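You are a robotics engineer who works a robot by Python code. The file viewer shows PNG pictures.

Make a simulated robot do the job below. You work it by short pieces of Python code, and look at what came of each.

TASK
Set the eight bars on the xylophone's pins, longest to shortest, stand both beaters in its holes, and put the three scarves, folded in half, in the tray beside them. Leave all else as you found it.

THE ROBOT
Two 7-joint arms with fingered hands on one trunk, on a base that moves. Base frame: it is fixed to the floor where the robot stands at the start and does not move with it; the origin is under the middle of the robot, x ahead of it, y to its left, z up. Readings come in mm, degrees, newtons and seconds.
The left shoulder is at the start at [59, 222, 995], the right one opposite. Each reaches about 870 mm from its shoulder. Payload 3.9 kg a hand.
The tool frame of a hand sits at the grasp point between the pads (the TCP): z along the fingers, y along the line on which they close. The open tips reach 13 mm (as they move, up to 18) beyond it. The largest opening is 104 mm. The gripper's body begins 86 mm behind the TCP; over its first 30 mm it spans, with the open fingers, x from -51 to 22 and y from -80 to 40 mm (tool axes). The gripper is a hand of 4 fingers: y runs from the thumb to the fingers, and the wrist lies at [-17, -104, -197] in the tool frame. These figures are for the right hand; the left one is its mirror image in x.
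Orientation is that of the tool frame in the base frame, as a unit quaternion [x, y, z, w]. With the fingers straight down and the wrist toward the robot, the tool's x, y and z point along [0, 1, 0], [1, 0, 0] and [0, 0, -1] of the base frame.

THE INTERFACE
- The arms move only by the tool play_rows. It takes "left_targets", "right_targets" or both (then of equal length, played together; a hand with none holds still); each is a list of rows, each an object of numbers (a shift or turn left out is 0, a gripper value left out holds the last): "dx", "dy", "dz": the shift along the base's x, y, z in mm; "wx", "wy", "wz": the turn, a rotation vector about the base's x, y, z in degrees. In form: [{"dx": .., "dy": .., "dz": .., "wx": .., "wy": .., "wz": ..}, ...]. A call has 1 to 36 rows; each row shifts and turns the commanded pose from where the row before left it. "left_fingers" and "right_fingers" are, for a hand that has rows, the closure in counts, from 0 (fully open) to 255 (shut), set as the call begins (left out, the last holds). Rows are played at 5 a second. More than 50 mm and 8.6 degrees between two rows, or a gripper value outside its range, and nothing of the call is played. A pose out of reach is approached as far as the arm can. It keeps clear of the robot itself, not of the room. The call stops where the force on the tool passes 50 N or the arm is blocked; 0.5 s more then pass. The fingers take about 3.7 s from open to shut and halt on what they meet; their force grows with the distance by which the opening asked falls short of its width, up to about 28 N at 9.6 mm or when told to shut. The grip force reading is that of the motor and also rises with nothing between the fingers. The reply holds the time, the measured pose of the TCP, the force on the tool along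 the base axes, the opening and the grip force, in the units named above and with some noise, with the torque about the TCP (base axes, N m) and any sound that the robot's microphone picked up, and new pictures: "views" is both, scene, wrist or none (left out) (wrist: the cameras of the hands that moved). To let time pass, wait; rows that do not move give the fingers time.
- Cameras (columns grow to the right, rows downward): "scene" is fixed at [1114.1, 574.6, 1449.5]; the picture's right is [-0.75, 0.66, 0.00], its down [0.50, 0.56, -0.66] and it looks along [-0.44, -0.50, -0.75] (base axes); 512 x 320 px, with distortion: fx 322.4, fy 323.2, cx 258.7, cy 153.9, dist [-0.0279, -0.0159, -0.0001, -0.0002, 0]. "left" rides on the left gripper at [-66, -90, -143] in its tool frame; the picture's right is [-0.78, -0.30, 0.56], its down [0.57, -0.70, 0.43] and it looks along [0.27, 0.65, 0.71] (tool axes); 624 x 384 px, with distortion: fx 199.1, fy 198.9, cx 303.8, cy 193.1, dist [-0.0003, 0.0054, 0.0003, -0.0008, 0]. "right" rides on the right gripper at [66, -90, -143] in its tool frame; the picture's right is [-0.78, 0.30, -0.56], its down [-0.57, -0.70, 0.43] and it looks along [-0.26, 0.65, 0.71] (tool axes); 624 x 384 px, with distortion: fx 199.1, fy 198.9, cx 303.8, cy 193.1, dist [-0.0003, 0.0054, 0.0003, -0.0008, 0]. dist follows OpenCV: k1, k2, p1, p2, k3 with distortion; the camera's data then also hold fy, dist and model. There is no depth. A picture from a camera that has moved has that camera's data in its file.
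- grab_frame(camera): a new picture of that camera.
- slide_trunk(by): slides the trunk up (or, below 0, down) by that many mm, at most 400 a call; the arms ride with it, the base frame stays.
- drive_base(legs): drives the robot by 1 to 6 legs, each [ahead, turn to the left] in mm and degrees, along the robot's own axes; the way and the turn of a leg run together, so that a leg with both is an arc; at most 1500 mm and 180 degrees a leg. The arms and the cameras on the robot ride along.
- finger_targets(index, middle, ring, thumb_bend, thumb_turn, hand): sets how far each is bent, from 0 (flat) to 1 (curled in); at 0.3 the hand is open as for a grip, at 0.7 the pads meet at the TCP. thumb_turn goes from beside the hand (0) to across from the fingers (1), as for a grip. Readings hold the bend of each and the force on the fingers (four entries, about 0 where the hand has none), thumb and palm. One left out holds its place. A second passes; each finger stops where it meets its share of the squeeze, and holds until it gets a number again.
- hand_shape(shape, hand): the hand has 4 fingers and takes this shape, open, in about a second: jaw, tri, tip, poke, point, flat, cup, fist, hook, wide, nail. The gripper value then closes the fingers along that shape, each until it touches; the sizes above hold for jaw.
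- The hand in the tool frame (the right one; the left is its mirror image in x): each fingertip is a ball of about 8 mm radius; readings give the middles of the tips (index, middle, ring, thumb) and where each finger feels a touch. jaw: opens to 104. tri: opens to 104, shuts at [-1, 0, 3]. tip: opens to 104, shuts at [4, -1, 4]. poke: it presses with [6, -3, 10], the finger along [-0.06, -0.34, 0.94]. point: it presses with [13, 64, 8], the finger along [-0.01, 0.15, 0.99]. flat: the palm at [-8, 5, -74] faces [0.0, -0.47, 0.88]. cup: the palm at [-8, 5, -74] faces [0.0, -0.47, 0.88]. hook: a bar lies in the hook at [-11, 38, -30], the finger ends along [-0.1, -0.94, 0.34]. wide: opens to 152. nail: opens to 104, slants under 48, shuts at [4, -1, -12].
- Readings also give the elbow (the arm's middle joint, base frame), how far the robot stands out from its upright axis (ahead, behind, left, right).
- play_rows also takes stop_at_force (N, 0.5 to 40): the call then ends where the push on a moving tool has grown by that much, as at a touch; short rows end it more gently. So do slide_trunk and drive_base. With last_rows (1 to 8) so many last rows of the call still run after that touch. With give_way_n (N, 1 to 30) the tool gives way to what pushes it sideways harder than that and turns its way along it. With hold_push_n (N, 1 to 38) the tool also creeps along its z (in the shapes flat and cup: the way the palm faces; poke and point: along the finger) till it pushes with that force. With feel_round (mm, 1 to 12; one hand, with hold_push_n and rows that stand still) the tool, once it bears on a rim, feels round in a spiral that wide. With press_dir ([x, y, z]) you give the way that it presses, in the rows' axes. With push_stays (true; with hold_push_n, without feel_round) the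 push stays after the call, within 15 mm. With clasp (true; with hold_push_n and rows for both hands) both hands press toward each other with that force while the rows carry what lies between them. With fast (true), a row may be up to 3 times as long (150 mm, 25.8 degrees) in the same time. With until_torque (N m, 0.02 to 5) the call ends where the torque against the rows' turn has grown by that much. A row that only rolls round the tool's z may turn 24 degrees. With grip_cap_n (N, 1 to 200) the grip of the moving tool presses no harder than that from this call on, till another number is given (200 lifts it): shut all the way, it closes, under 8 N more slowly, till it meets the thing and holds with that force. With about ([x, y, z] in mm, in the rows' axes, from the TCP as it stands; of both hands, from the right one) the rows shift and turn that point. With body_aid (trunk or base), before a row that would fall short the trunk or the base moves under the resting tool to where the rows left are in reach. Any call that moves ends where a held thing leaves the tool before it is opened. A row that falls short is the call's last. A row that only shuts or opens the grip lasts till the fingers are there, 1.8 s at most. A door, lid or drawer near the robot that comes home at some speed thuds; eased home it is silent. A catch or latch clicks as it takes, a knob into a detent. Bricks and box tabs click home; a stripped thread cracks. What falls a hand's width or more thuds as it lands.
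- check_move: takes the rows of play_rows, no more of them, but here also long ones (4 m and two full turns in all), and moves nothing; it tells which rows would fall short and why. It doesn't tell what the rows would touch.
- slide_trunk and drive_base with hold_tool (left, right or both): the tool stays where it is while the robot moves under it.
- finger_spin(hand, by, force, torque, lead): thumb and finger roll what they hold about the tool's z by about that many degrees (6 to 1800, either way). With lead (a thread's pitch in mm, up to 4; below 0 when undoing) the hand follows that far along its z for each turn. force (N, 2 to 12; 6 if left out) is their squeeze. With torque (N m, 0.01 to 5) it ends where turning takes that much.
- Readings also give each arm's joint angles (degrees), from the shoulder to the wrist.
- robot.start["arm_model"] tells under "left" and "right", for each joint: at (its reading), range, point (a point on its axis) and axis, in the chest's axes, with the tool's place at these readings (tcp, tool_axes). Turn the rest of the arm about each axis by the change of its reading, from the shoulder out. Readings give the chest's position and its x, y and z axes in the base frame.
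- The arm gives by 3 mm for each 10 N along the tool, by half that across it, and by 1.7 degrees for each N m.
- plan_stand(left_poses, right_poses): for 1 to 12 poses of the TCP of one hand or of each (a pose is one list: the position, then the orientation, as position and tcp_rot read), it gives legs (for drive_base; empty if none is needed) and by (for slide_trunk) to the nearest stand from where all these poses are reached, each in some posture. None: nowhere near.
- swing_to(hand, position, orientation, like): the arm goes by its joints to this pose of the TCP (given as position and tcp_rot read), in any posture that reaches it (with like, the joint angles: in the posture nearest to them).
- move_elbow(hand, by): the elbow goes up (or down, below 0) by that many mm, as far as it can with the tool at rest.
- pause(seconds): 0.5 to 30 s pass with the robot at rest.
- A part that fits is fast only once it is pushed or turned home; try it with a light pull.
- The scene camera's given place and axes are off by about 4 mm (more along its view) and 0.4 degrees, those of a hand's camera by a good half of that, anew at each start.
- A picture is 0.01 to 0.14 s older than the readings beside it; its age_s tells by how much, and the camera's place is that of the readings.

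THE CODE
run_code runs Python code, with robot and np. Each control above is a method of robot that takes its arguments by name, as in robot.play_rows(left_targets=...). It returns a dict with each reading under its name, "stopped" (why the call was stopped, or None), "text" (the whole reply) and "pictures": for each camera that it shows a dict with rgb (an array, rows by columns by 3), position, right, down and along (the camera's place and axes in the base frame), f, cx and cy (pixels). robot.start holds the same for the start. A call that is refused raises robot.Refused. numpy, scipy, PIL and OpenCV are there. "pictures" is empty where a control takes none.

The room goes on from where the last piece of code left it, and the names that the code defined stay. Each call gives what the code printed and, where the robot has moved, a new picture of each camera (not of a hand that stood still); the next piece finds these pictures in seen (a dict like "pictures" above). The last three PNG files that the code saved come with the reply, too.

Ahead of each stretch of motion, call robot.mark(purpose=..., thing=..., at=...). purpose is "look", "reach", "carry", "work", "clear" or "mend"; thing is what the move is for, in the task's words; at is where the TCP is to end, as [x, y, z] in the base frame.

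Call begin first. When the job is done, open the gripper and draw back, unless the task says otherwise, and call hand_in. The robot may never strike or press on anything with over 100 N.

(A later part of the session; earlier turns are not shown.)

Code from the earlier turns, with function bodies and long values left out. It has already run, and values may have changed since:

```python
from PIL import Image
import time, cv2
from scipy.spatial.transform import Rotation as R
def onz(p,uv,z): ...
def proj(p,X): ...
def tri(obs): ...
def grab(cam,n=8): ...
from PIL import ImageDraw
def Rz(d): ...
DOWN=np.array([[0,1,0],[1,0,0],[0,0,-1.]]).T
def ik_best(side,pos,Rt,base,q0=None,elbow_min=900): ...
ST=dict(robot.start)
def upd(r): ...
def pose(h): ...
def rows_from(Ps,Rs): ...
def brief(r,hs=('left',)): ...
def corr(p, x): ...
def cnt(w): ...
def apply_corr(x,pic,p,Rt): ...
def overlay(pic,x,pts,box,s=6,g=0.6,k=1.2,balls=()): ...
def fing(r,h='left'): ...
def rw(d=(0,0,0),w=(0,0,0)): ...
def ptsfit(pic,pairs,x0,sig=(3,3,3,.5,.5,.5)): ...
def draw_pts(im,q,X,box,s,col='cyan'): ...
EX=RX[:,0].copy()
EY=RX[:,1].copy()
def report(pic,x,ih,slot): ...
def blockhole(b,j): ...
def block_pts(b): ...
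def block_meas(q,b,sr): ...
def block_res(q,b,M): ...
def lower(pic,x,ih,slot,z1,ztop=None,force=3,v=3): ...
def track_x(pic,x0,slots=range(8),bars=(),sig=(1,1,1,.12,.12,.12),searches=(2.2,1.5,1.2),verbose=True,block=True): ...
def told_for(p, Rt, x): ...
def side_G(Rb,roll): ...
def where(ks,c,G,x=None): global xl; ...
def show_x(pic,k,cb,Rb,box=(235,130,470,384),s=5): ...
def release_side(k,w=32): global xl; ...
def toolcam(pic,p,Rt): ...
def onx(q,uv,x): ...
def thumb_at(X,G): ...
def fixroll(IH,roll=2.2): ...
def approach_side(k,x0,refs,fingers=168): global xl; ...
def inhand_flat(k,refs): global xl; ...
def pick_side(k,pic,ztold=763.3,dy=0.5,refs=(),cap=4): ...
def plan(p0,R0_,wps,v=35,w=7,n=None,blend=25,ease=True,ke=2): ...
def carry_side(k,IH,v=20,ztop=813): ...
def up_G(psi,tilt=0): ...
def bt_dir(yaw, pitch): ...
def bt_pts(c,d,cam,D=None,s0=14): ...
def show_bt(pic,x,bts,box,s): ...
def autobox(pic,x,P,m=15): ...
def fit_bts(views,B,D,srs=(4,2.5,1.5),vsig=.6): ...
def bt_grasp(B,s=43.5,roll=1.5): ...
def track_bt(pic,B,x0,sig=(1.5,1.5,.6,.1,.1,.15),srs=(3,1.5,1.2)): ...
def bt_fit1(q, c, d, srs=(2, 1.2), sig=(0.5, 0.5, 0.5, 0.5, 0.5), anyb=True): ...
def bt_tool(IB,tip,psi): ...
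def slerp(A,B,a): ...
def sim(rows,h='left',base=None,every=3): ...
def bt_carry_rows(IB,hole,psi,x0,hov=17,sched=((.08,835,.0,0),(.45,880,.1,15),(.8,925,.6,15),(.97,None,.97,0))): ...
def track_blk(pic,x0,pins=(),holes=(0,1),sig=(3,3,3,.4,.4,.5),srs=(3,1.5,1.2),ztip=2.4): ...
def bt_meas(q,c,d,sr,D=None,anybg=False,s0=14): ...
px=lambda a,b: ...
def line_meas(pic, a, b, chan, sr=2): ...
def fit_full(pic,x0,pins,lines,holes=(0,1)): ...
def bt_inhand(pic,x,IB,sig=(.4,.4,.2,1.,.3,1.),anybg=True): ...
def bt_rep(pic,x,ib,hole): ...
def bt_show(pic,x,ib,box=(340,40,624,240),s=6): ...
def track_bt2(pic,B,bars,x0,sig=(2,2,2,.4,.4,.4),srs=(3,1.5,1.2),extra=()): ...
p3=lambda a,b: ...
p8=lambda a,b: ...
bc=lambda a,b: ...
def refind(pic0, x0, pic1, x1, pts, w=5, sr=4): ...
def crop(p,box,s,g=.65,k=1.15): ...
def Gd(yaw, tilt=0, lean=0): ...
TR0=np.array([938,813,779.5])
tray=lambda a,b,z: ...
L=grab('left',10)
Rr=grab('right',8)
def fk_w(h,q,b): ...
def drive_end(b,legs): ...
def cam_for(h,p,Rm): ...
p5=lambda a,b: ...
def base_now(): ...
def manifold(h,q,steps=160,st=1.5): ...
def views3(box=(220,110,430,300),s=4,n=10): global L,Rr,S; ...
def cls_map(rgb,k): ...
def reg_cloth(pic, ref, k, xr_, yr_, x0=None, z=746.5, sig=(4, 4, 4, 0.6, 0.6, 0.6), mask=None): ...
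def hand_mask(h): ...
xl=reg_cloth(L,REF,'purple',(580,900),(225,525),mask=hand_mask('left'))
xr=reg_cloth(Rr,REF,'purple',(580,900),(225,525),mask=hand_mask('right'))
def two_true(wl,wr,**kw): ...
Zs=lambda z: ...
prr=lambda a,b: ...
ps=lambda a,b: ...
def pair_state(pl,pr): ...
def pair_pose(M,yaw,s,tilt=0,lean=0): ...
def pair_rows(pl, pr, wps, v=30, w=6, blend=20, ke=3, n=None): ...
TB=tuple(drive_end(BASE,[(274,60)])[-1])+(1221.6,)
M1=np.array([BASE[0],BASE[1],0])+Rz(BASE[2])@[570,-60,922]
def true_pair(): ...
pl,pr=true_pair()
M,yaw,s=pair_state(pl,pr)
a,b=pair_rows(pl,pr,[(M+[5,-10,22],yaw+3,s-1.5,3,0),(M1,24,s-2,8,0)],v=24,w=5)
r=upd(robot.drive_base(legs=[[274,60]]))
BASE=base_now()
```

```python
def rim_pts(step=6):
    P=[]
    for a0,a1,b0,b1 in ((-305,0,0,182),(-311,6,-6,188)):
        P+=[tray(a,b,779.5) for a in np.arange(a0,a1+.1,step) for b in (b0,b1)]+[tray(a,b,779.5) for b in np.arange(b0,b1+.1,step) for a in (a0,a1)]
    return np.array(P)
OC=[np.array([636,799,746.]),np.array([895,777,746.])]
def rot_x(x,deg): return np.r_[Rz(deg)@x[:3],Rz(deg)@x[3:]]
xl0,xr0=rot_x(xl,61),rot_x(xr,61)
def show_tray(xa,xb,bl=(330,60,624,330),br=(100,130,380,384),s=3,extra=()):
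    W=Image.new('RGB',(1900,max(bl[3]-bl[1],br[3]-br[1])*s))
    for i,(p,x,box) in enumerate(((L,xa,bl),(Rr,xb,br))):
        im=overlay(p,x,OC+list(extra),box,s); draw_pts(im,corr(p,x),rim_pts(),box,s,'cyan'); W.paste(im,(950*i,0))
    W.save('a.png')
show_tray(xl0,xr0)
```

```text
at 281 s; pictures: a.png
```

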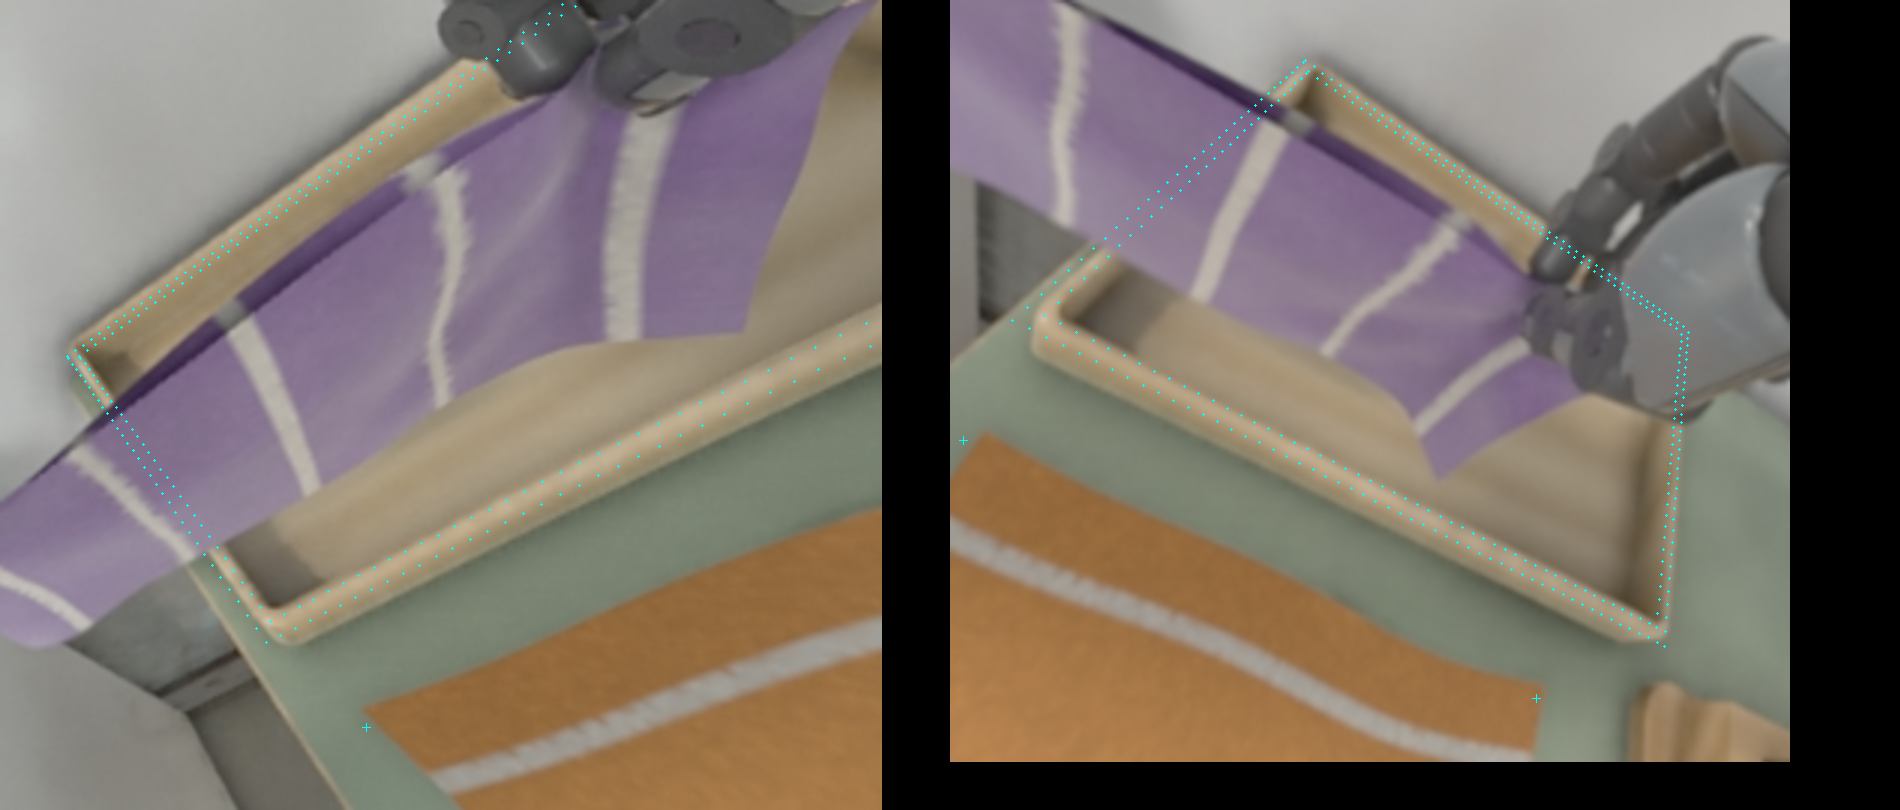

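```python
pL=lambda a,b: np.array([330+a/3-.5,60+b/3-.5]); pR=lambda a,b: np.array([100+(a-950)/3-.5,130+b/3-.5])
xl=ptsfit(L,[(tray(-304,1,779.5),pL(270,608)),(tray(-304,181,779.5),pL(82,350)),(OC[0],pL(364,708))],xl0,sig=(4,4,1.5,.4,.4,.5))
xr=ptsfit(Rr,[(tray(-304,1,779.5),pR(1058,318)),(tray(-304,181,779.5),pR(1312,73)),(tray(-1,1,779.5),pR(1652,622)),(OC[0],pR(986,432)),(OC[1],pR(1541,685))],xr0,sig=(4,4,1.5,.4,.4,.5))
show_tray(xl,xr)
pl,pr=true_pair(); print(pl[0],pr[0],pair_state(pl,pr))
```

```text
pts [ 2.21 -5.54  4.85 -0.44  0.69 -0.09] [[0.1, -1.2], [-0.1, 0.0], [-0.1, 1.1]]
pts [ 4.56  4.09  5.07 -0.94  0.03 -0.24] [[1.4, -1.2], [0.8, 0.4], [1.0, -1.7], [-1.6, 1.2], [-1.0, 0.9]]
[572.83 856.06 923.76] [762.52 842.33 925.33] (array([667.68, 849.2 , 924.55]), np.float64(85.8604032201591), np.float64(95.09180055190801))
at 281 s; pictures: a.png
```

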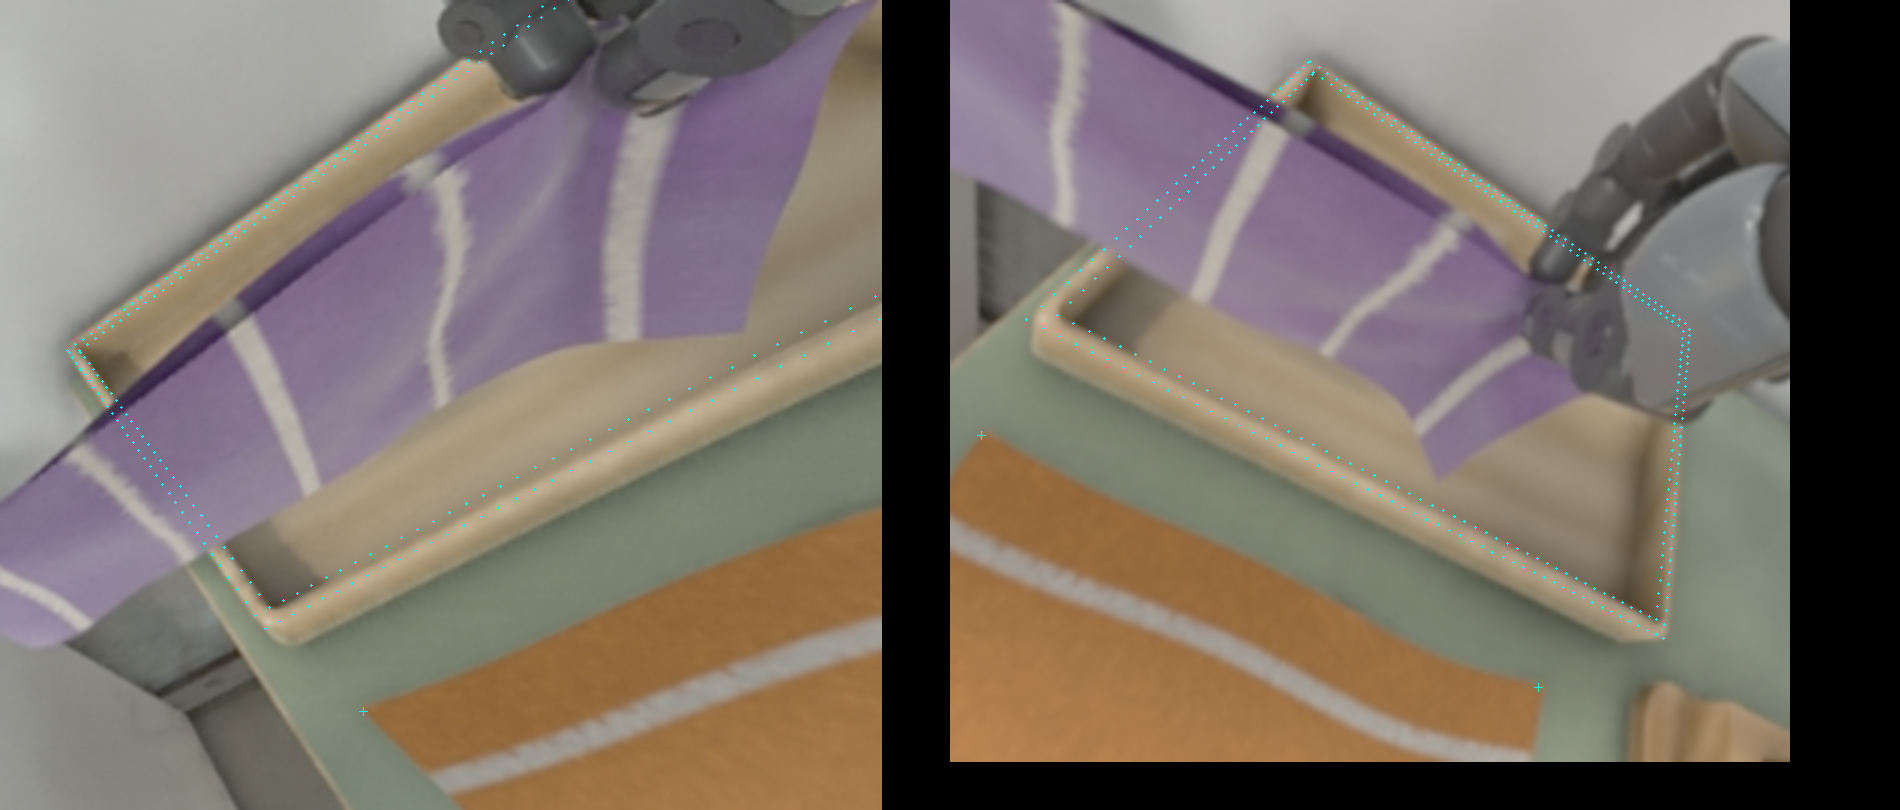

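```python
pl,pr=true_pair(); M,yaw,s=pair_state(pl,pr); YT=85.8
a,b=pair_rows(pl,pr,[(tray(-172,112,918),YT,s,15,5),(tray(-157,144,886),YT,s+.5,18,6)],v=22,w=5)
def lay_wps(s,zf=750,b0=146,a0=-157,bend=38,zend=778,hem=118):
    z0=zf+hem
    return [(tray(a0,b0,z0+3),YT,s,18,6),(tray(a0,b0-26,z0-13),YT,s,17,6),(tray(a0,b0-62,z0-46),YT,s,13,6),(tray(a0,bend,zend),YT,s,5,6)]
pe=pair_pose(tray(-157,144,886),YT,s+.5,18,6); a2,b2=pair_rows(*pe,lay_wps(s+.5),v=12,w=4,blend=8)
t=robot.check_move(left_targets=a+a2,right_targets=b+b2)['text']; print(len(a),len(a2),t)
assert t.startswith('every')
r=upd(robot.play_rows(left_targets=a,right_targets=b)); brief(r,('left','right'))
views3((250,40,512,320),2)
```

```text
12 17 every row is in reach
left fingertips at the last pose, as now bent (base frame): [[696.0, 879.0, 770.0], [678.0, 880.0, 768.0], [650.0, 869.0, 833.0], [687.0, 863.0, 768.0]]
right fingertips at the last pose, as now bent (base frame): [[868.0, 865.0, 773.0], [886.0, 853.0, 772.0], [897.0, 841.0, 841.0], [872.0, 849.0, 773.0]]
t 283.6 stopped None
 left p [696.6 981.6 881. ] F [0.5 0.5 0.6] T [-0.15 -0.03 -0.04] w 0.0 g 11.6 q [ 53.  14. -68.  68.  -2. -68.  96.] elb [ 319.  711. 1061.]
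 right p [882.5 959.2 882.6] F [-1.7 -0.4 -0.6] T [ 0.09 -0.09 -0.11] w 3.4 g 12.2 q [ 45.  52. -63.  80.  17. -28.  57.] elb [ 903.  457. 1108.]
at 284 s; pictures: scene, right, left, a.png
```

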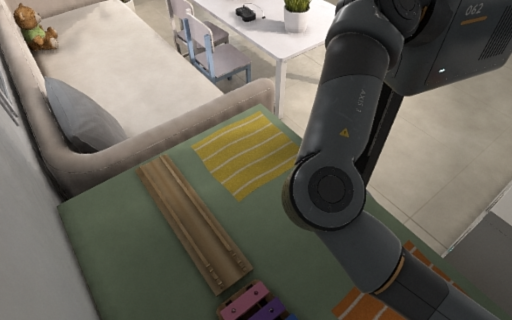

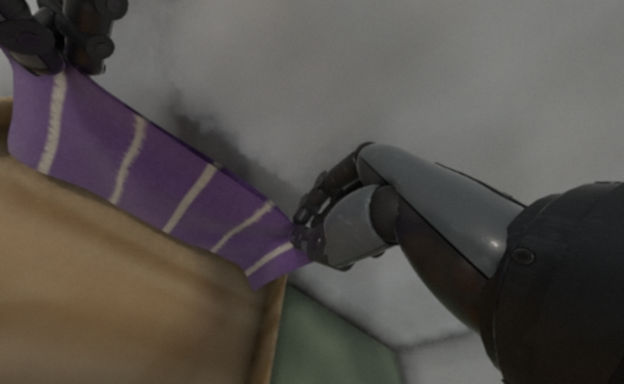

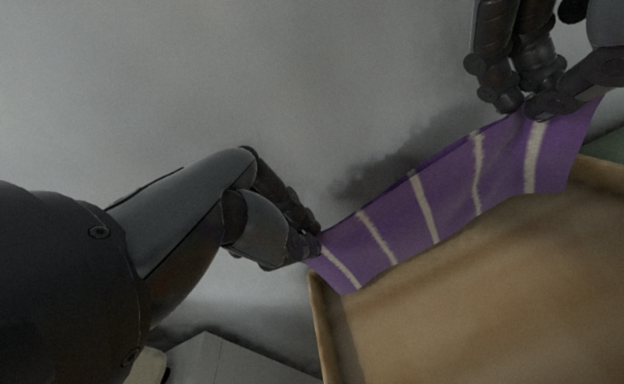

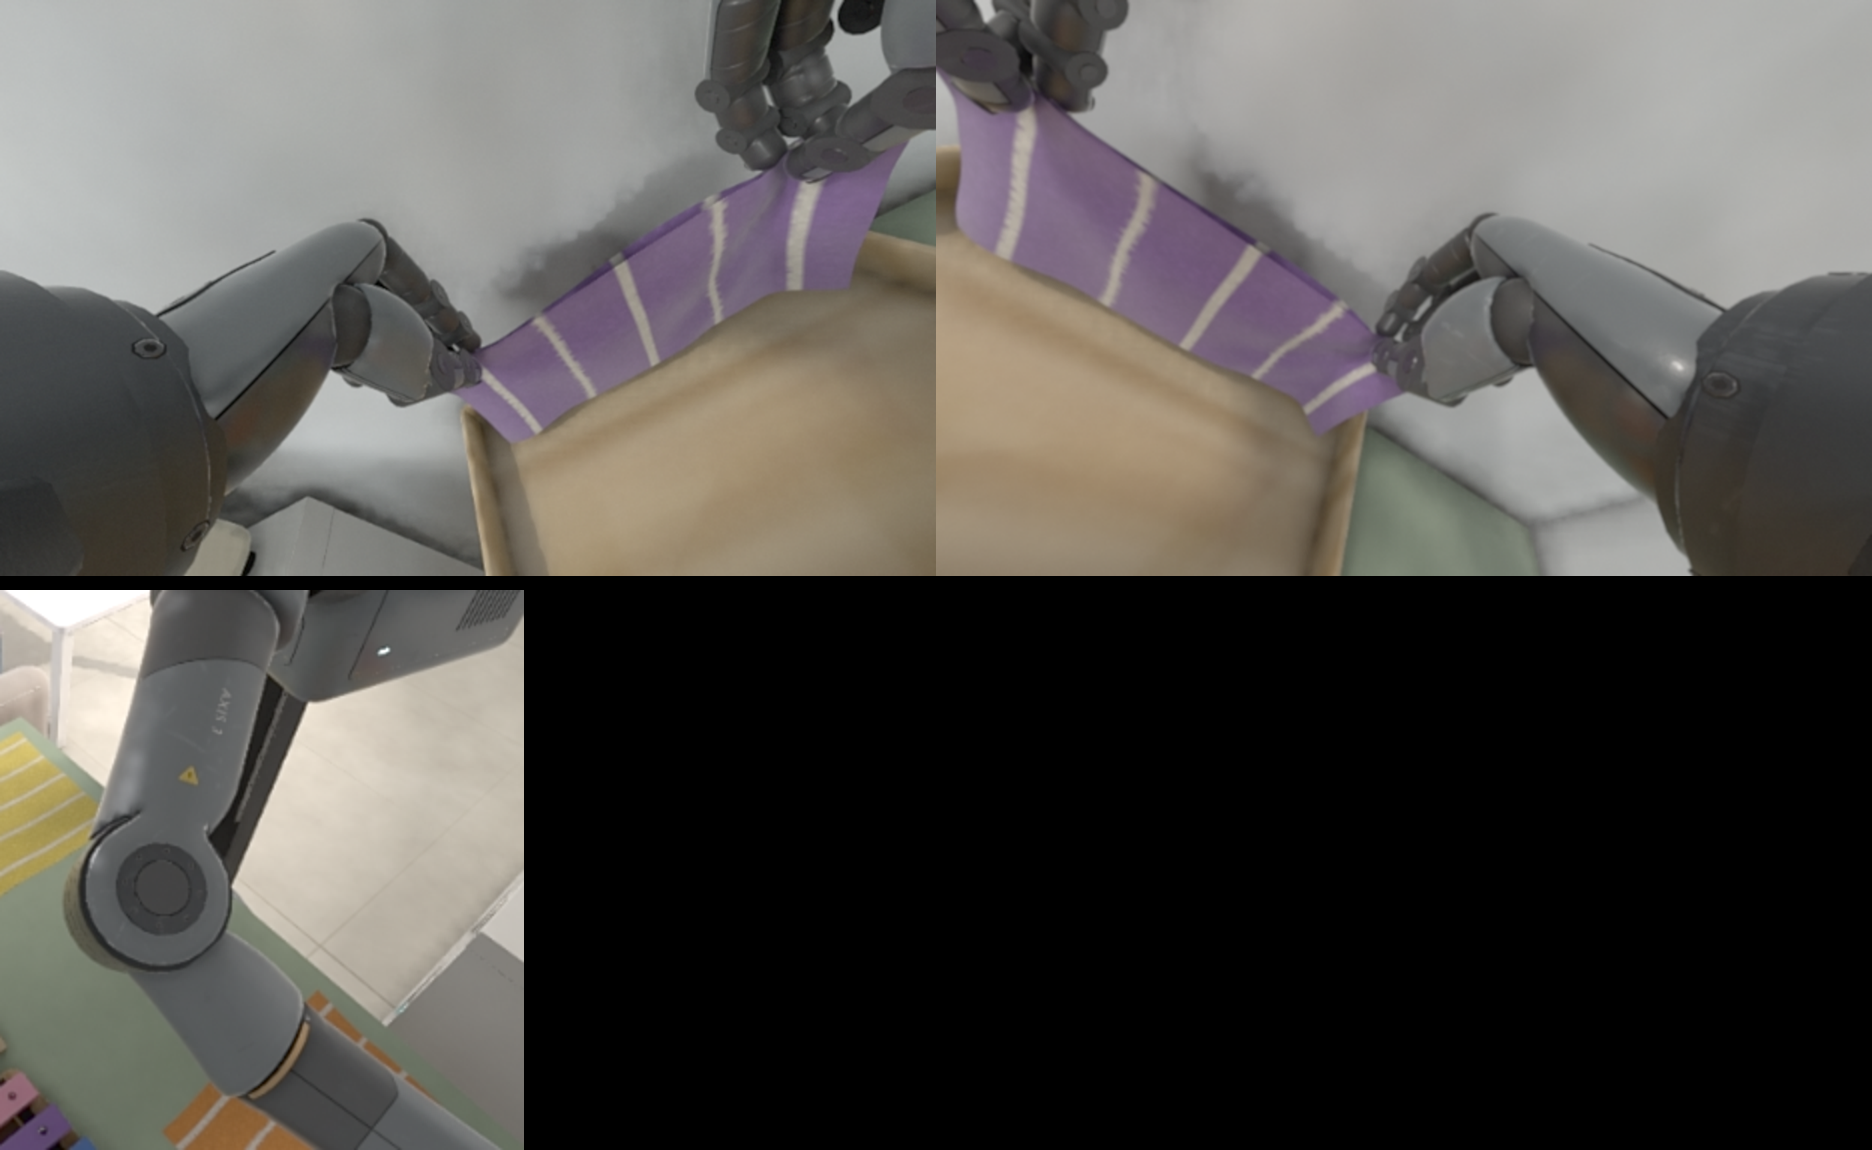

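```python
qL,qR=corr(L,xl),corr(Rr,xr)
ab=lambda X: np.r_[(X-TR0)@EX,(X-TR0)@EY,X[2]].round(1)
pl_=lambda a,b: np.array([a/1.5-.5,b/1.5-.5])
print([ab(p[0]) for p in true_pair()])
for a_,b_ in (((512,443),(958,228)),((540,432),(1002,258)),((592,396),(1108,305)),((657,365),(1186,346)),((717,323),(1257,377)),((795,290),(1308,412)),((850,289),(1318,436))):
    X,e=tri([(qL,pl_(*a_)),(qR,prr(*b_))]); print('hem',ab(X),e)
show_tray(xl,xr,(290,120,624,384),(0,80,310,384),3)
print(ab(onz(qL,pl_(463,409),779.5)),ab(onz(qL,pl_(487,575),779.5)),ab(onz(qR,prr(1366,413),779.5)),ab(onz(qR,prr(1342,575),779.5)))
```

```text
[array([-251.7,  144. ,  885.3]), array([-61.4, 144.1, 885.6])]
hem [-276.5  152.6  761.9] [0.97, 1.91]
hem [-248.4  143.7  772.6] [0.47, 0.82]
hem [-199.8  151.7  770.9] [0.0, 0.0]
hem [-149.7  146.2  781. ] [1.27, 1.44]
hem [-98.6 155.9 777.9] [0.8, 0.76]
hem [-49.7 152.8 777.5] [0.98, 0.8]
hem [-38.8 134.9 784.6] [2.07, 1.55]
[-307.6  191.3  779.5] [-310.9   74.1  779.5] [  5.4 181.4 779.5] [  9.5  70.2 779.5]
at 284 s; pictures: a.png
```

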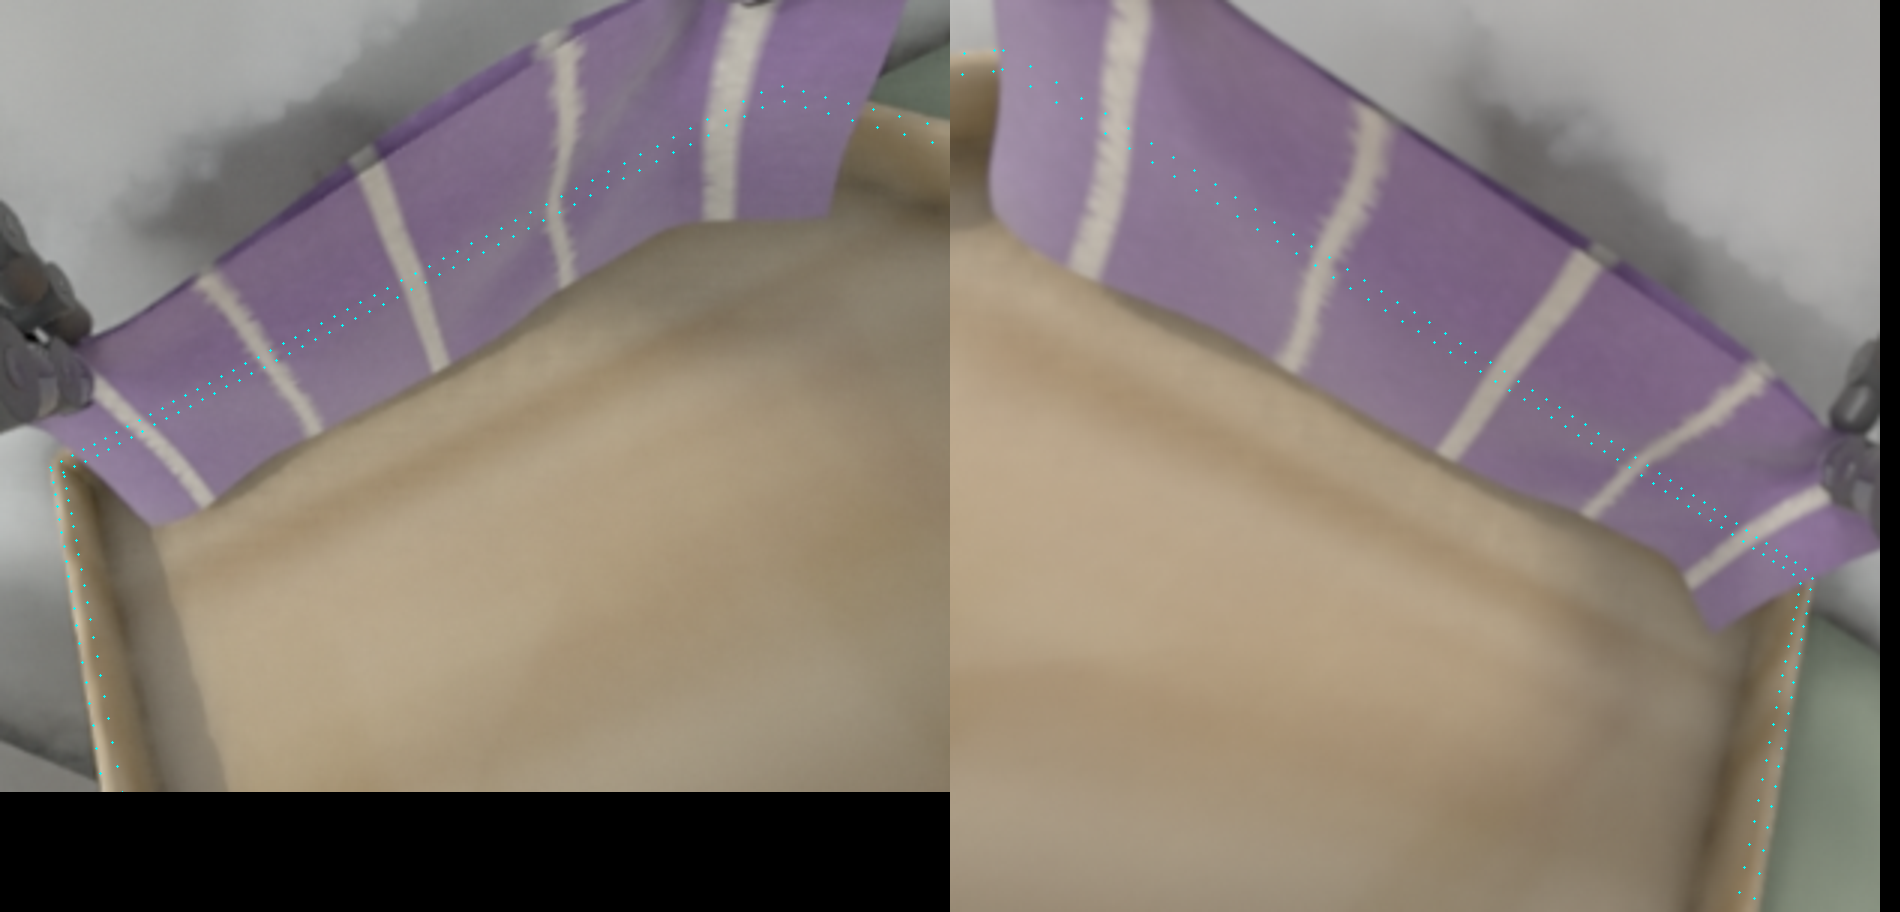

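```python
pl,pr=true_pair(); M,yaw,s=pair_state(pl,pr)
a,b=pair_rows(pl,pr,lay_wps(s,hem=114,bend=38,zend=777),v=11,w=4,blend=8)
robot.mark(purpose='work',thing='purple scarf',at=[float(v) for v in tray(-252,38,777)])
r=upd(robot.play_rows(left_targets=a,right_targets=b)); brief(r,('left','right')); print([ab(p[0]) for p in true_pair()])
views3((250,40,512,320),2)
```

```text
t 287.8 stopped None
 left p [687.4 876.3 773. ] F [0.7 0.6 0.7] T [-0.12 -0.02 -0.03] w 0.0 g 12.7 q [ 43.  11. -73.  71.   1. -70.  99.] elb [ 308.  675. 1018.]
 right p [874.1 854.5 774.3] F [-1.7 -0.2 -0.4] T [ 0.06 -0.09 -0.08] w 3.4 g 12.5 q [ 36.  56. -68.  87.  18. -31.  57.] elb [ 913.  412. 1094.]
[array([-254.5,   37.4,  778.2]), array([-62.3,  37.3, 779. ])]
at 288 s; pictures: scene, right, left, a.png
```

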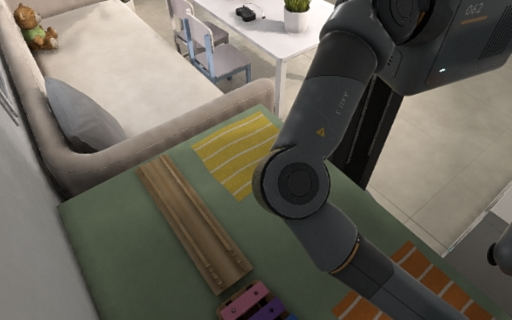

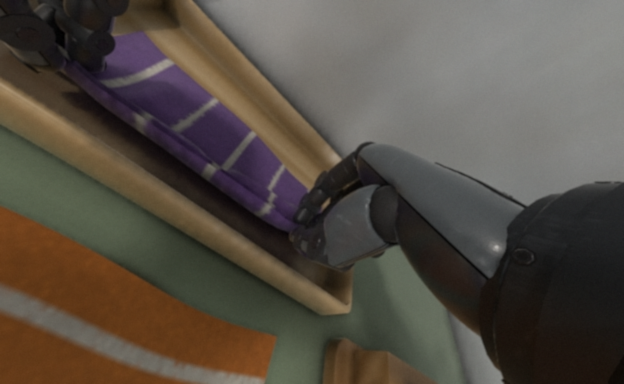

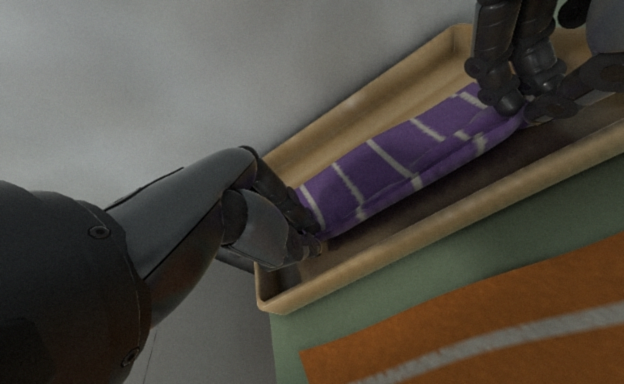

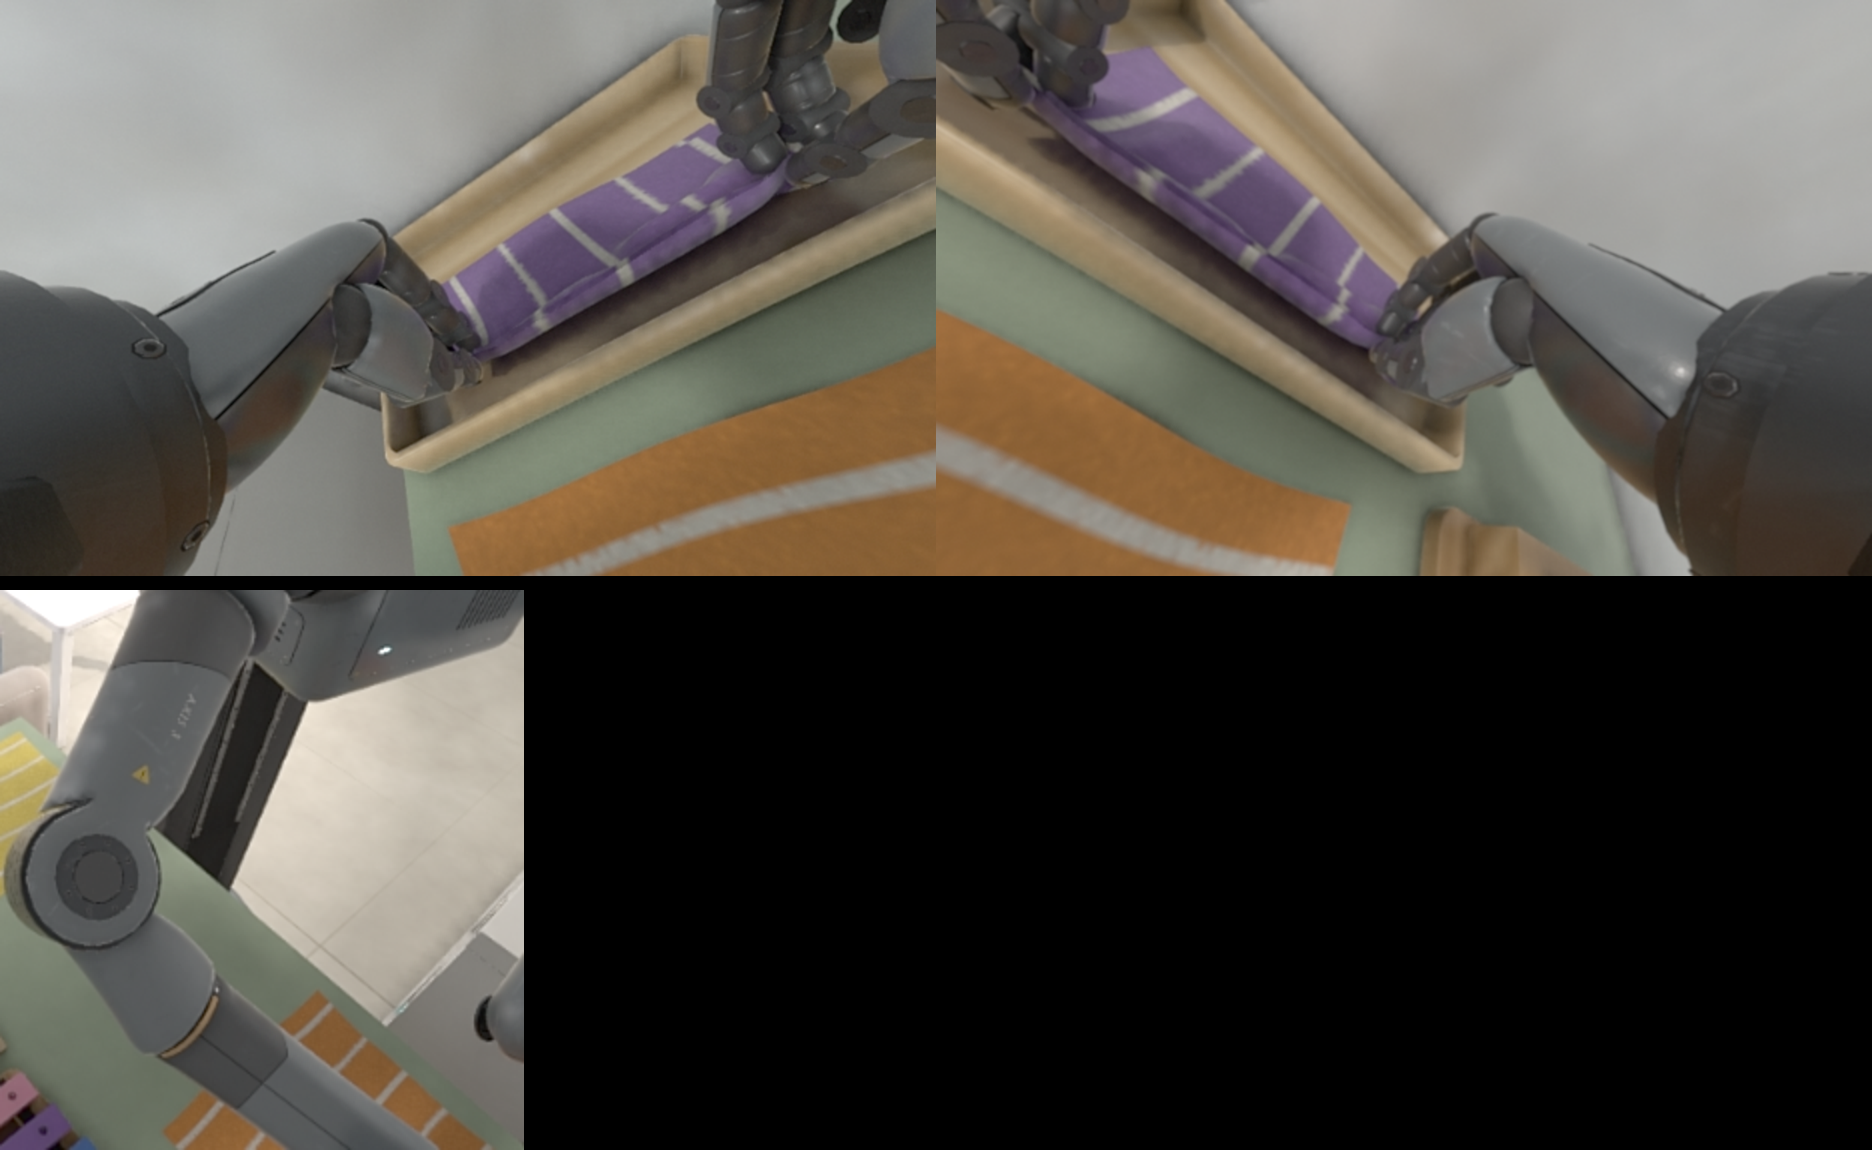

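```python
def ortho_t(p,z,res=.4,gain=1.7,ar=(-330,25),br=(-25,205)):
    # tray axes: right = toward the xylophone, up = toward the wall
    A,B=np.meshgrid(np.arange(*ar,res),np.arange(br[1],br[0],-res)); X=TR0+A.reshape(-1,1)*EX+B.reshape(-1,1)*EY; X[:,2]=z
    uv=proj(p,X); bad=(X-p['position'])@p['along']<10; uv[bad]=-10
    im=cv2.remap(np.asarray(p['rgb'],np.float32),uv[:,0].reshape(A.shape).astype(np.float32),uv[:,1].reshape(A.shape).astype(np.float32),cv2.INTER_CUBIC)
    im=Image.fromarray(np.clip(im*gain,0,255).astype(np.uint8)); d=ImageDraw.Draw(im,'RGBA')
    for a in range(-300,1,20): d.line([((a-ar[0])/res,0),((a-ar[0])/res,im.height)],fill=(255,255,255,45)); d.text(((a-ar[0])/res+2,2),str(a),fill='yellow')
    for b in range(0,201,20): d.line([(0,(br[1]-b)/res),(im.width,(br[1]-b)/res)],fill=(255,255,255,45)); d.text((2,(br[1]-b)/res),str(b),fill='yellow')
    d.rectangle([(-305-ar[0])/res,(br[1]-182)/res,(0-ar[0])/res,(br[1]-0)/res],outline=(0,255,255,160)); return im
def show_in_tray(z=753):
    W=Image.new('RGB',(1800,1260)); W.paste(ortho_t(corr(L,xl),z),(0,0)); W.paste(ortho_t(corr(Rr,xr),z,gain=2),(900,0))
    W.paste(crop(L,(270,20,570,245),3),(0,582)); W.paste(crop(Rr,(40,20,340,245),3),(900,582)); W.save('a.png')
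show_in_tray()
```

```text
at 288 s; pictures: a.png
```

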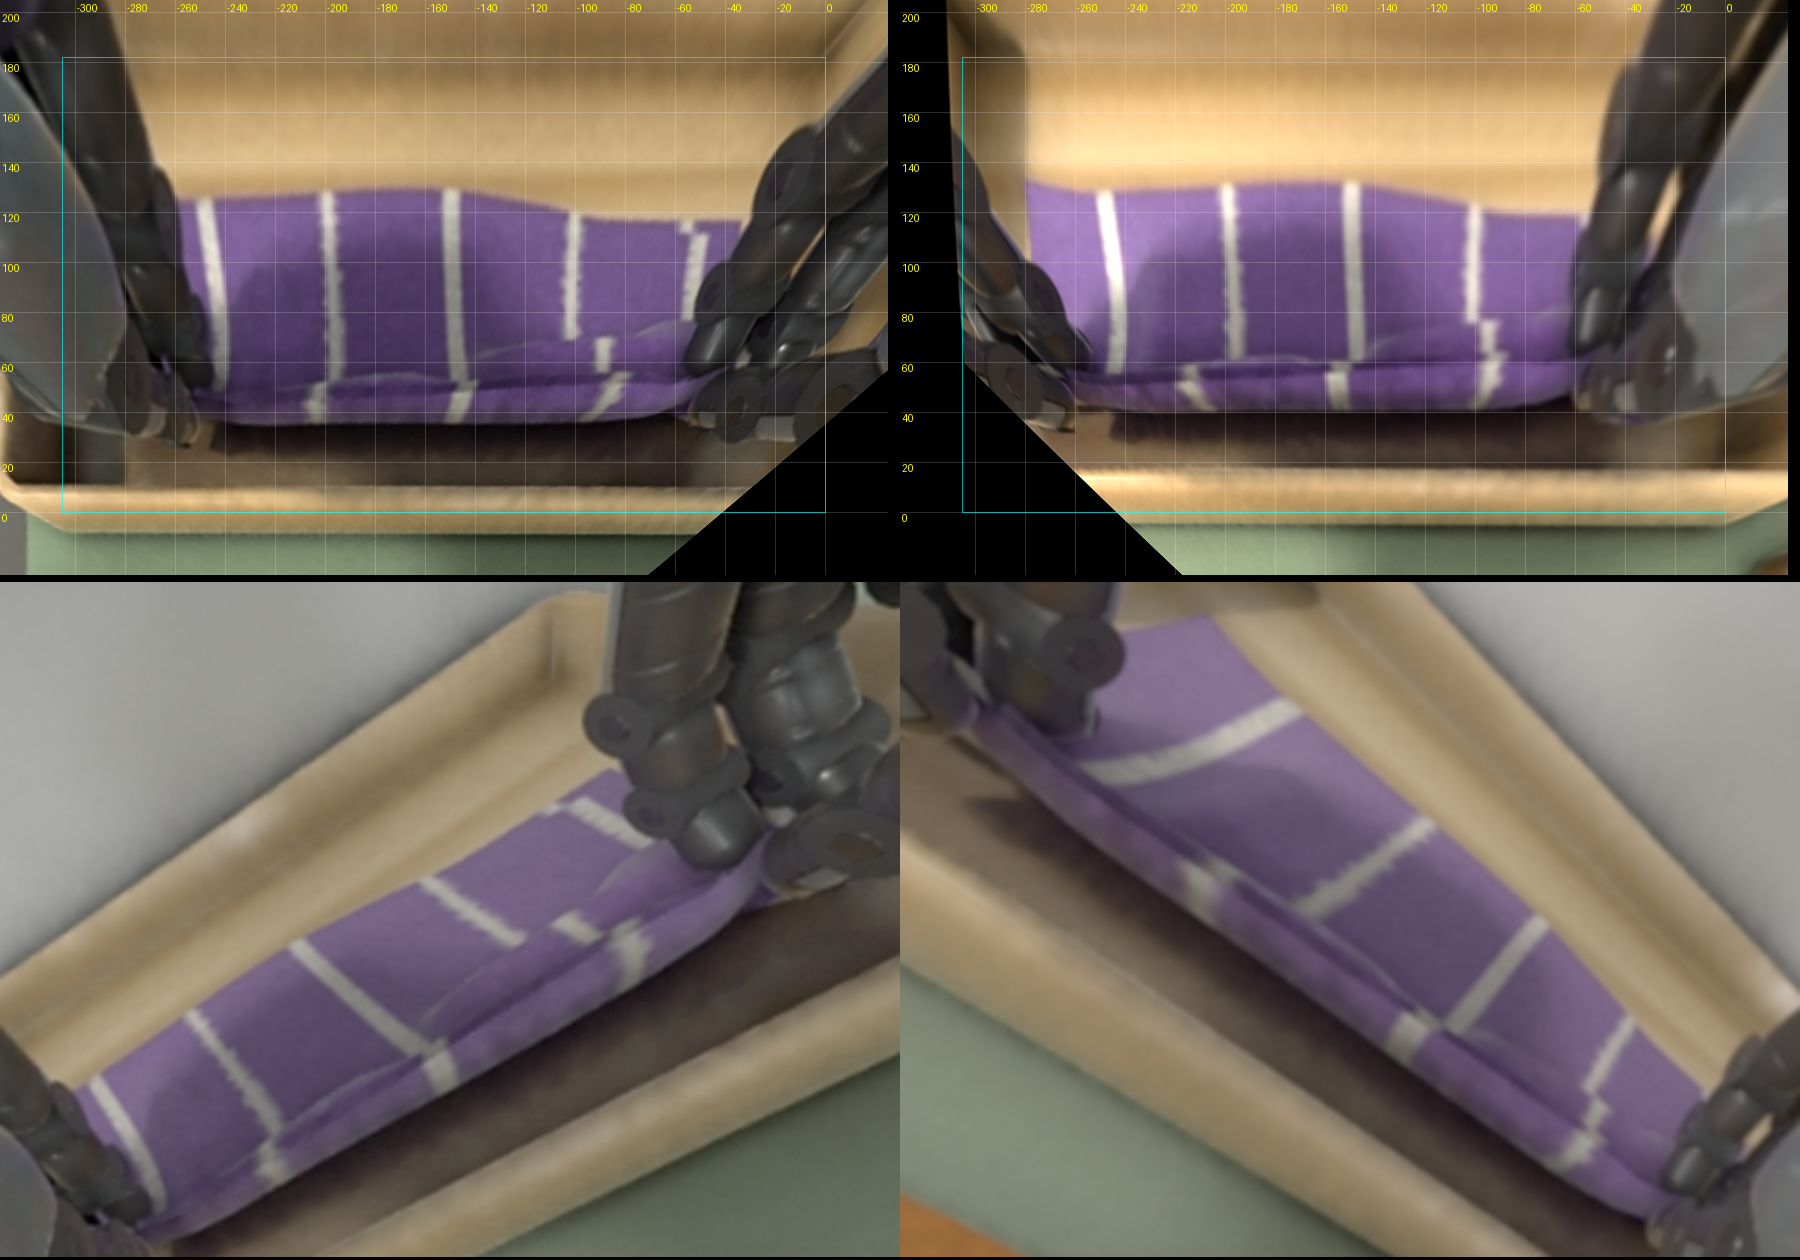

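```python
d=-3*EY+[0,0,1.]
r=upd(robot.play_rows(left_targets=[rw(d),rw(d*.7),rw(),rw()],right_targets=[rw(d),rw(d*.7),rw(),rw()],left_fingers=cnt(17),right_fingers=cnt(17))); brief(r,('left','right')); fing(r); fing(r,'right'); print([ab(p[0]) for p in true_pair()])
L=grab('left',10); Rr=grab('right',10); show_in_tray()
```

```text
t 289.1 stopped None
 left p [687.1 871.5 774.7] F [0.  0.4 0.5] T [-0.1   0.   -0.01] w 17.3 g 0.0 q [ 43.  11. -73.  72.   0. -71.  99.] elb [ 306.  674. 1017.]
 right p [874.5 849.1 775.8] F [-0.7 -0.2 -0.3] T [ 0.05 -0.09 -0.08] w 16.8 g 0.1 q [ 35.  57. -67.  89.  18. -32.  57.] elb [ 915.  406. 1095.]
 ff [0.0, 0.0, 0.1, 0.0, 0.0, 0.0] tips [[-8.1, 16.0, 4.1], [11.0, 15.9, 4.2], [30.0, -6.7, -54.6], [0.1, -16.9, 2.9]] touch None
 ff [0.0, 0.0, 0.0, 0.0, 0.0, 0.1] tips [[8.0, 16.3, 3.7], [-10.6, 15.9, 4.5], [-29.6, -7.1, -54.1], [-0.3, -17.1, 3.5]] touch None
[array([-253.4,   33.2,  779.3]), array([-61.3,  33.3, 779.3])]
at 289 s; pictures: scene, right, left, a.png
```

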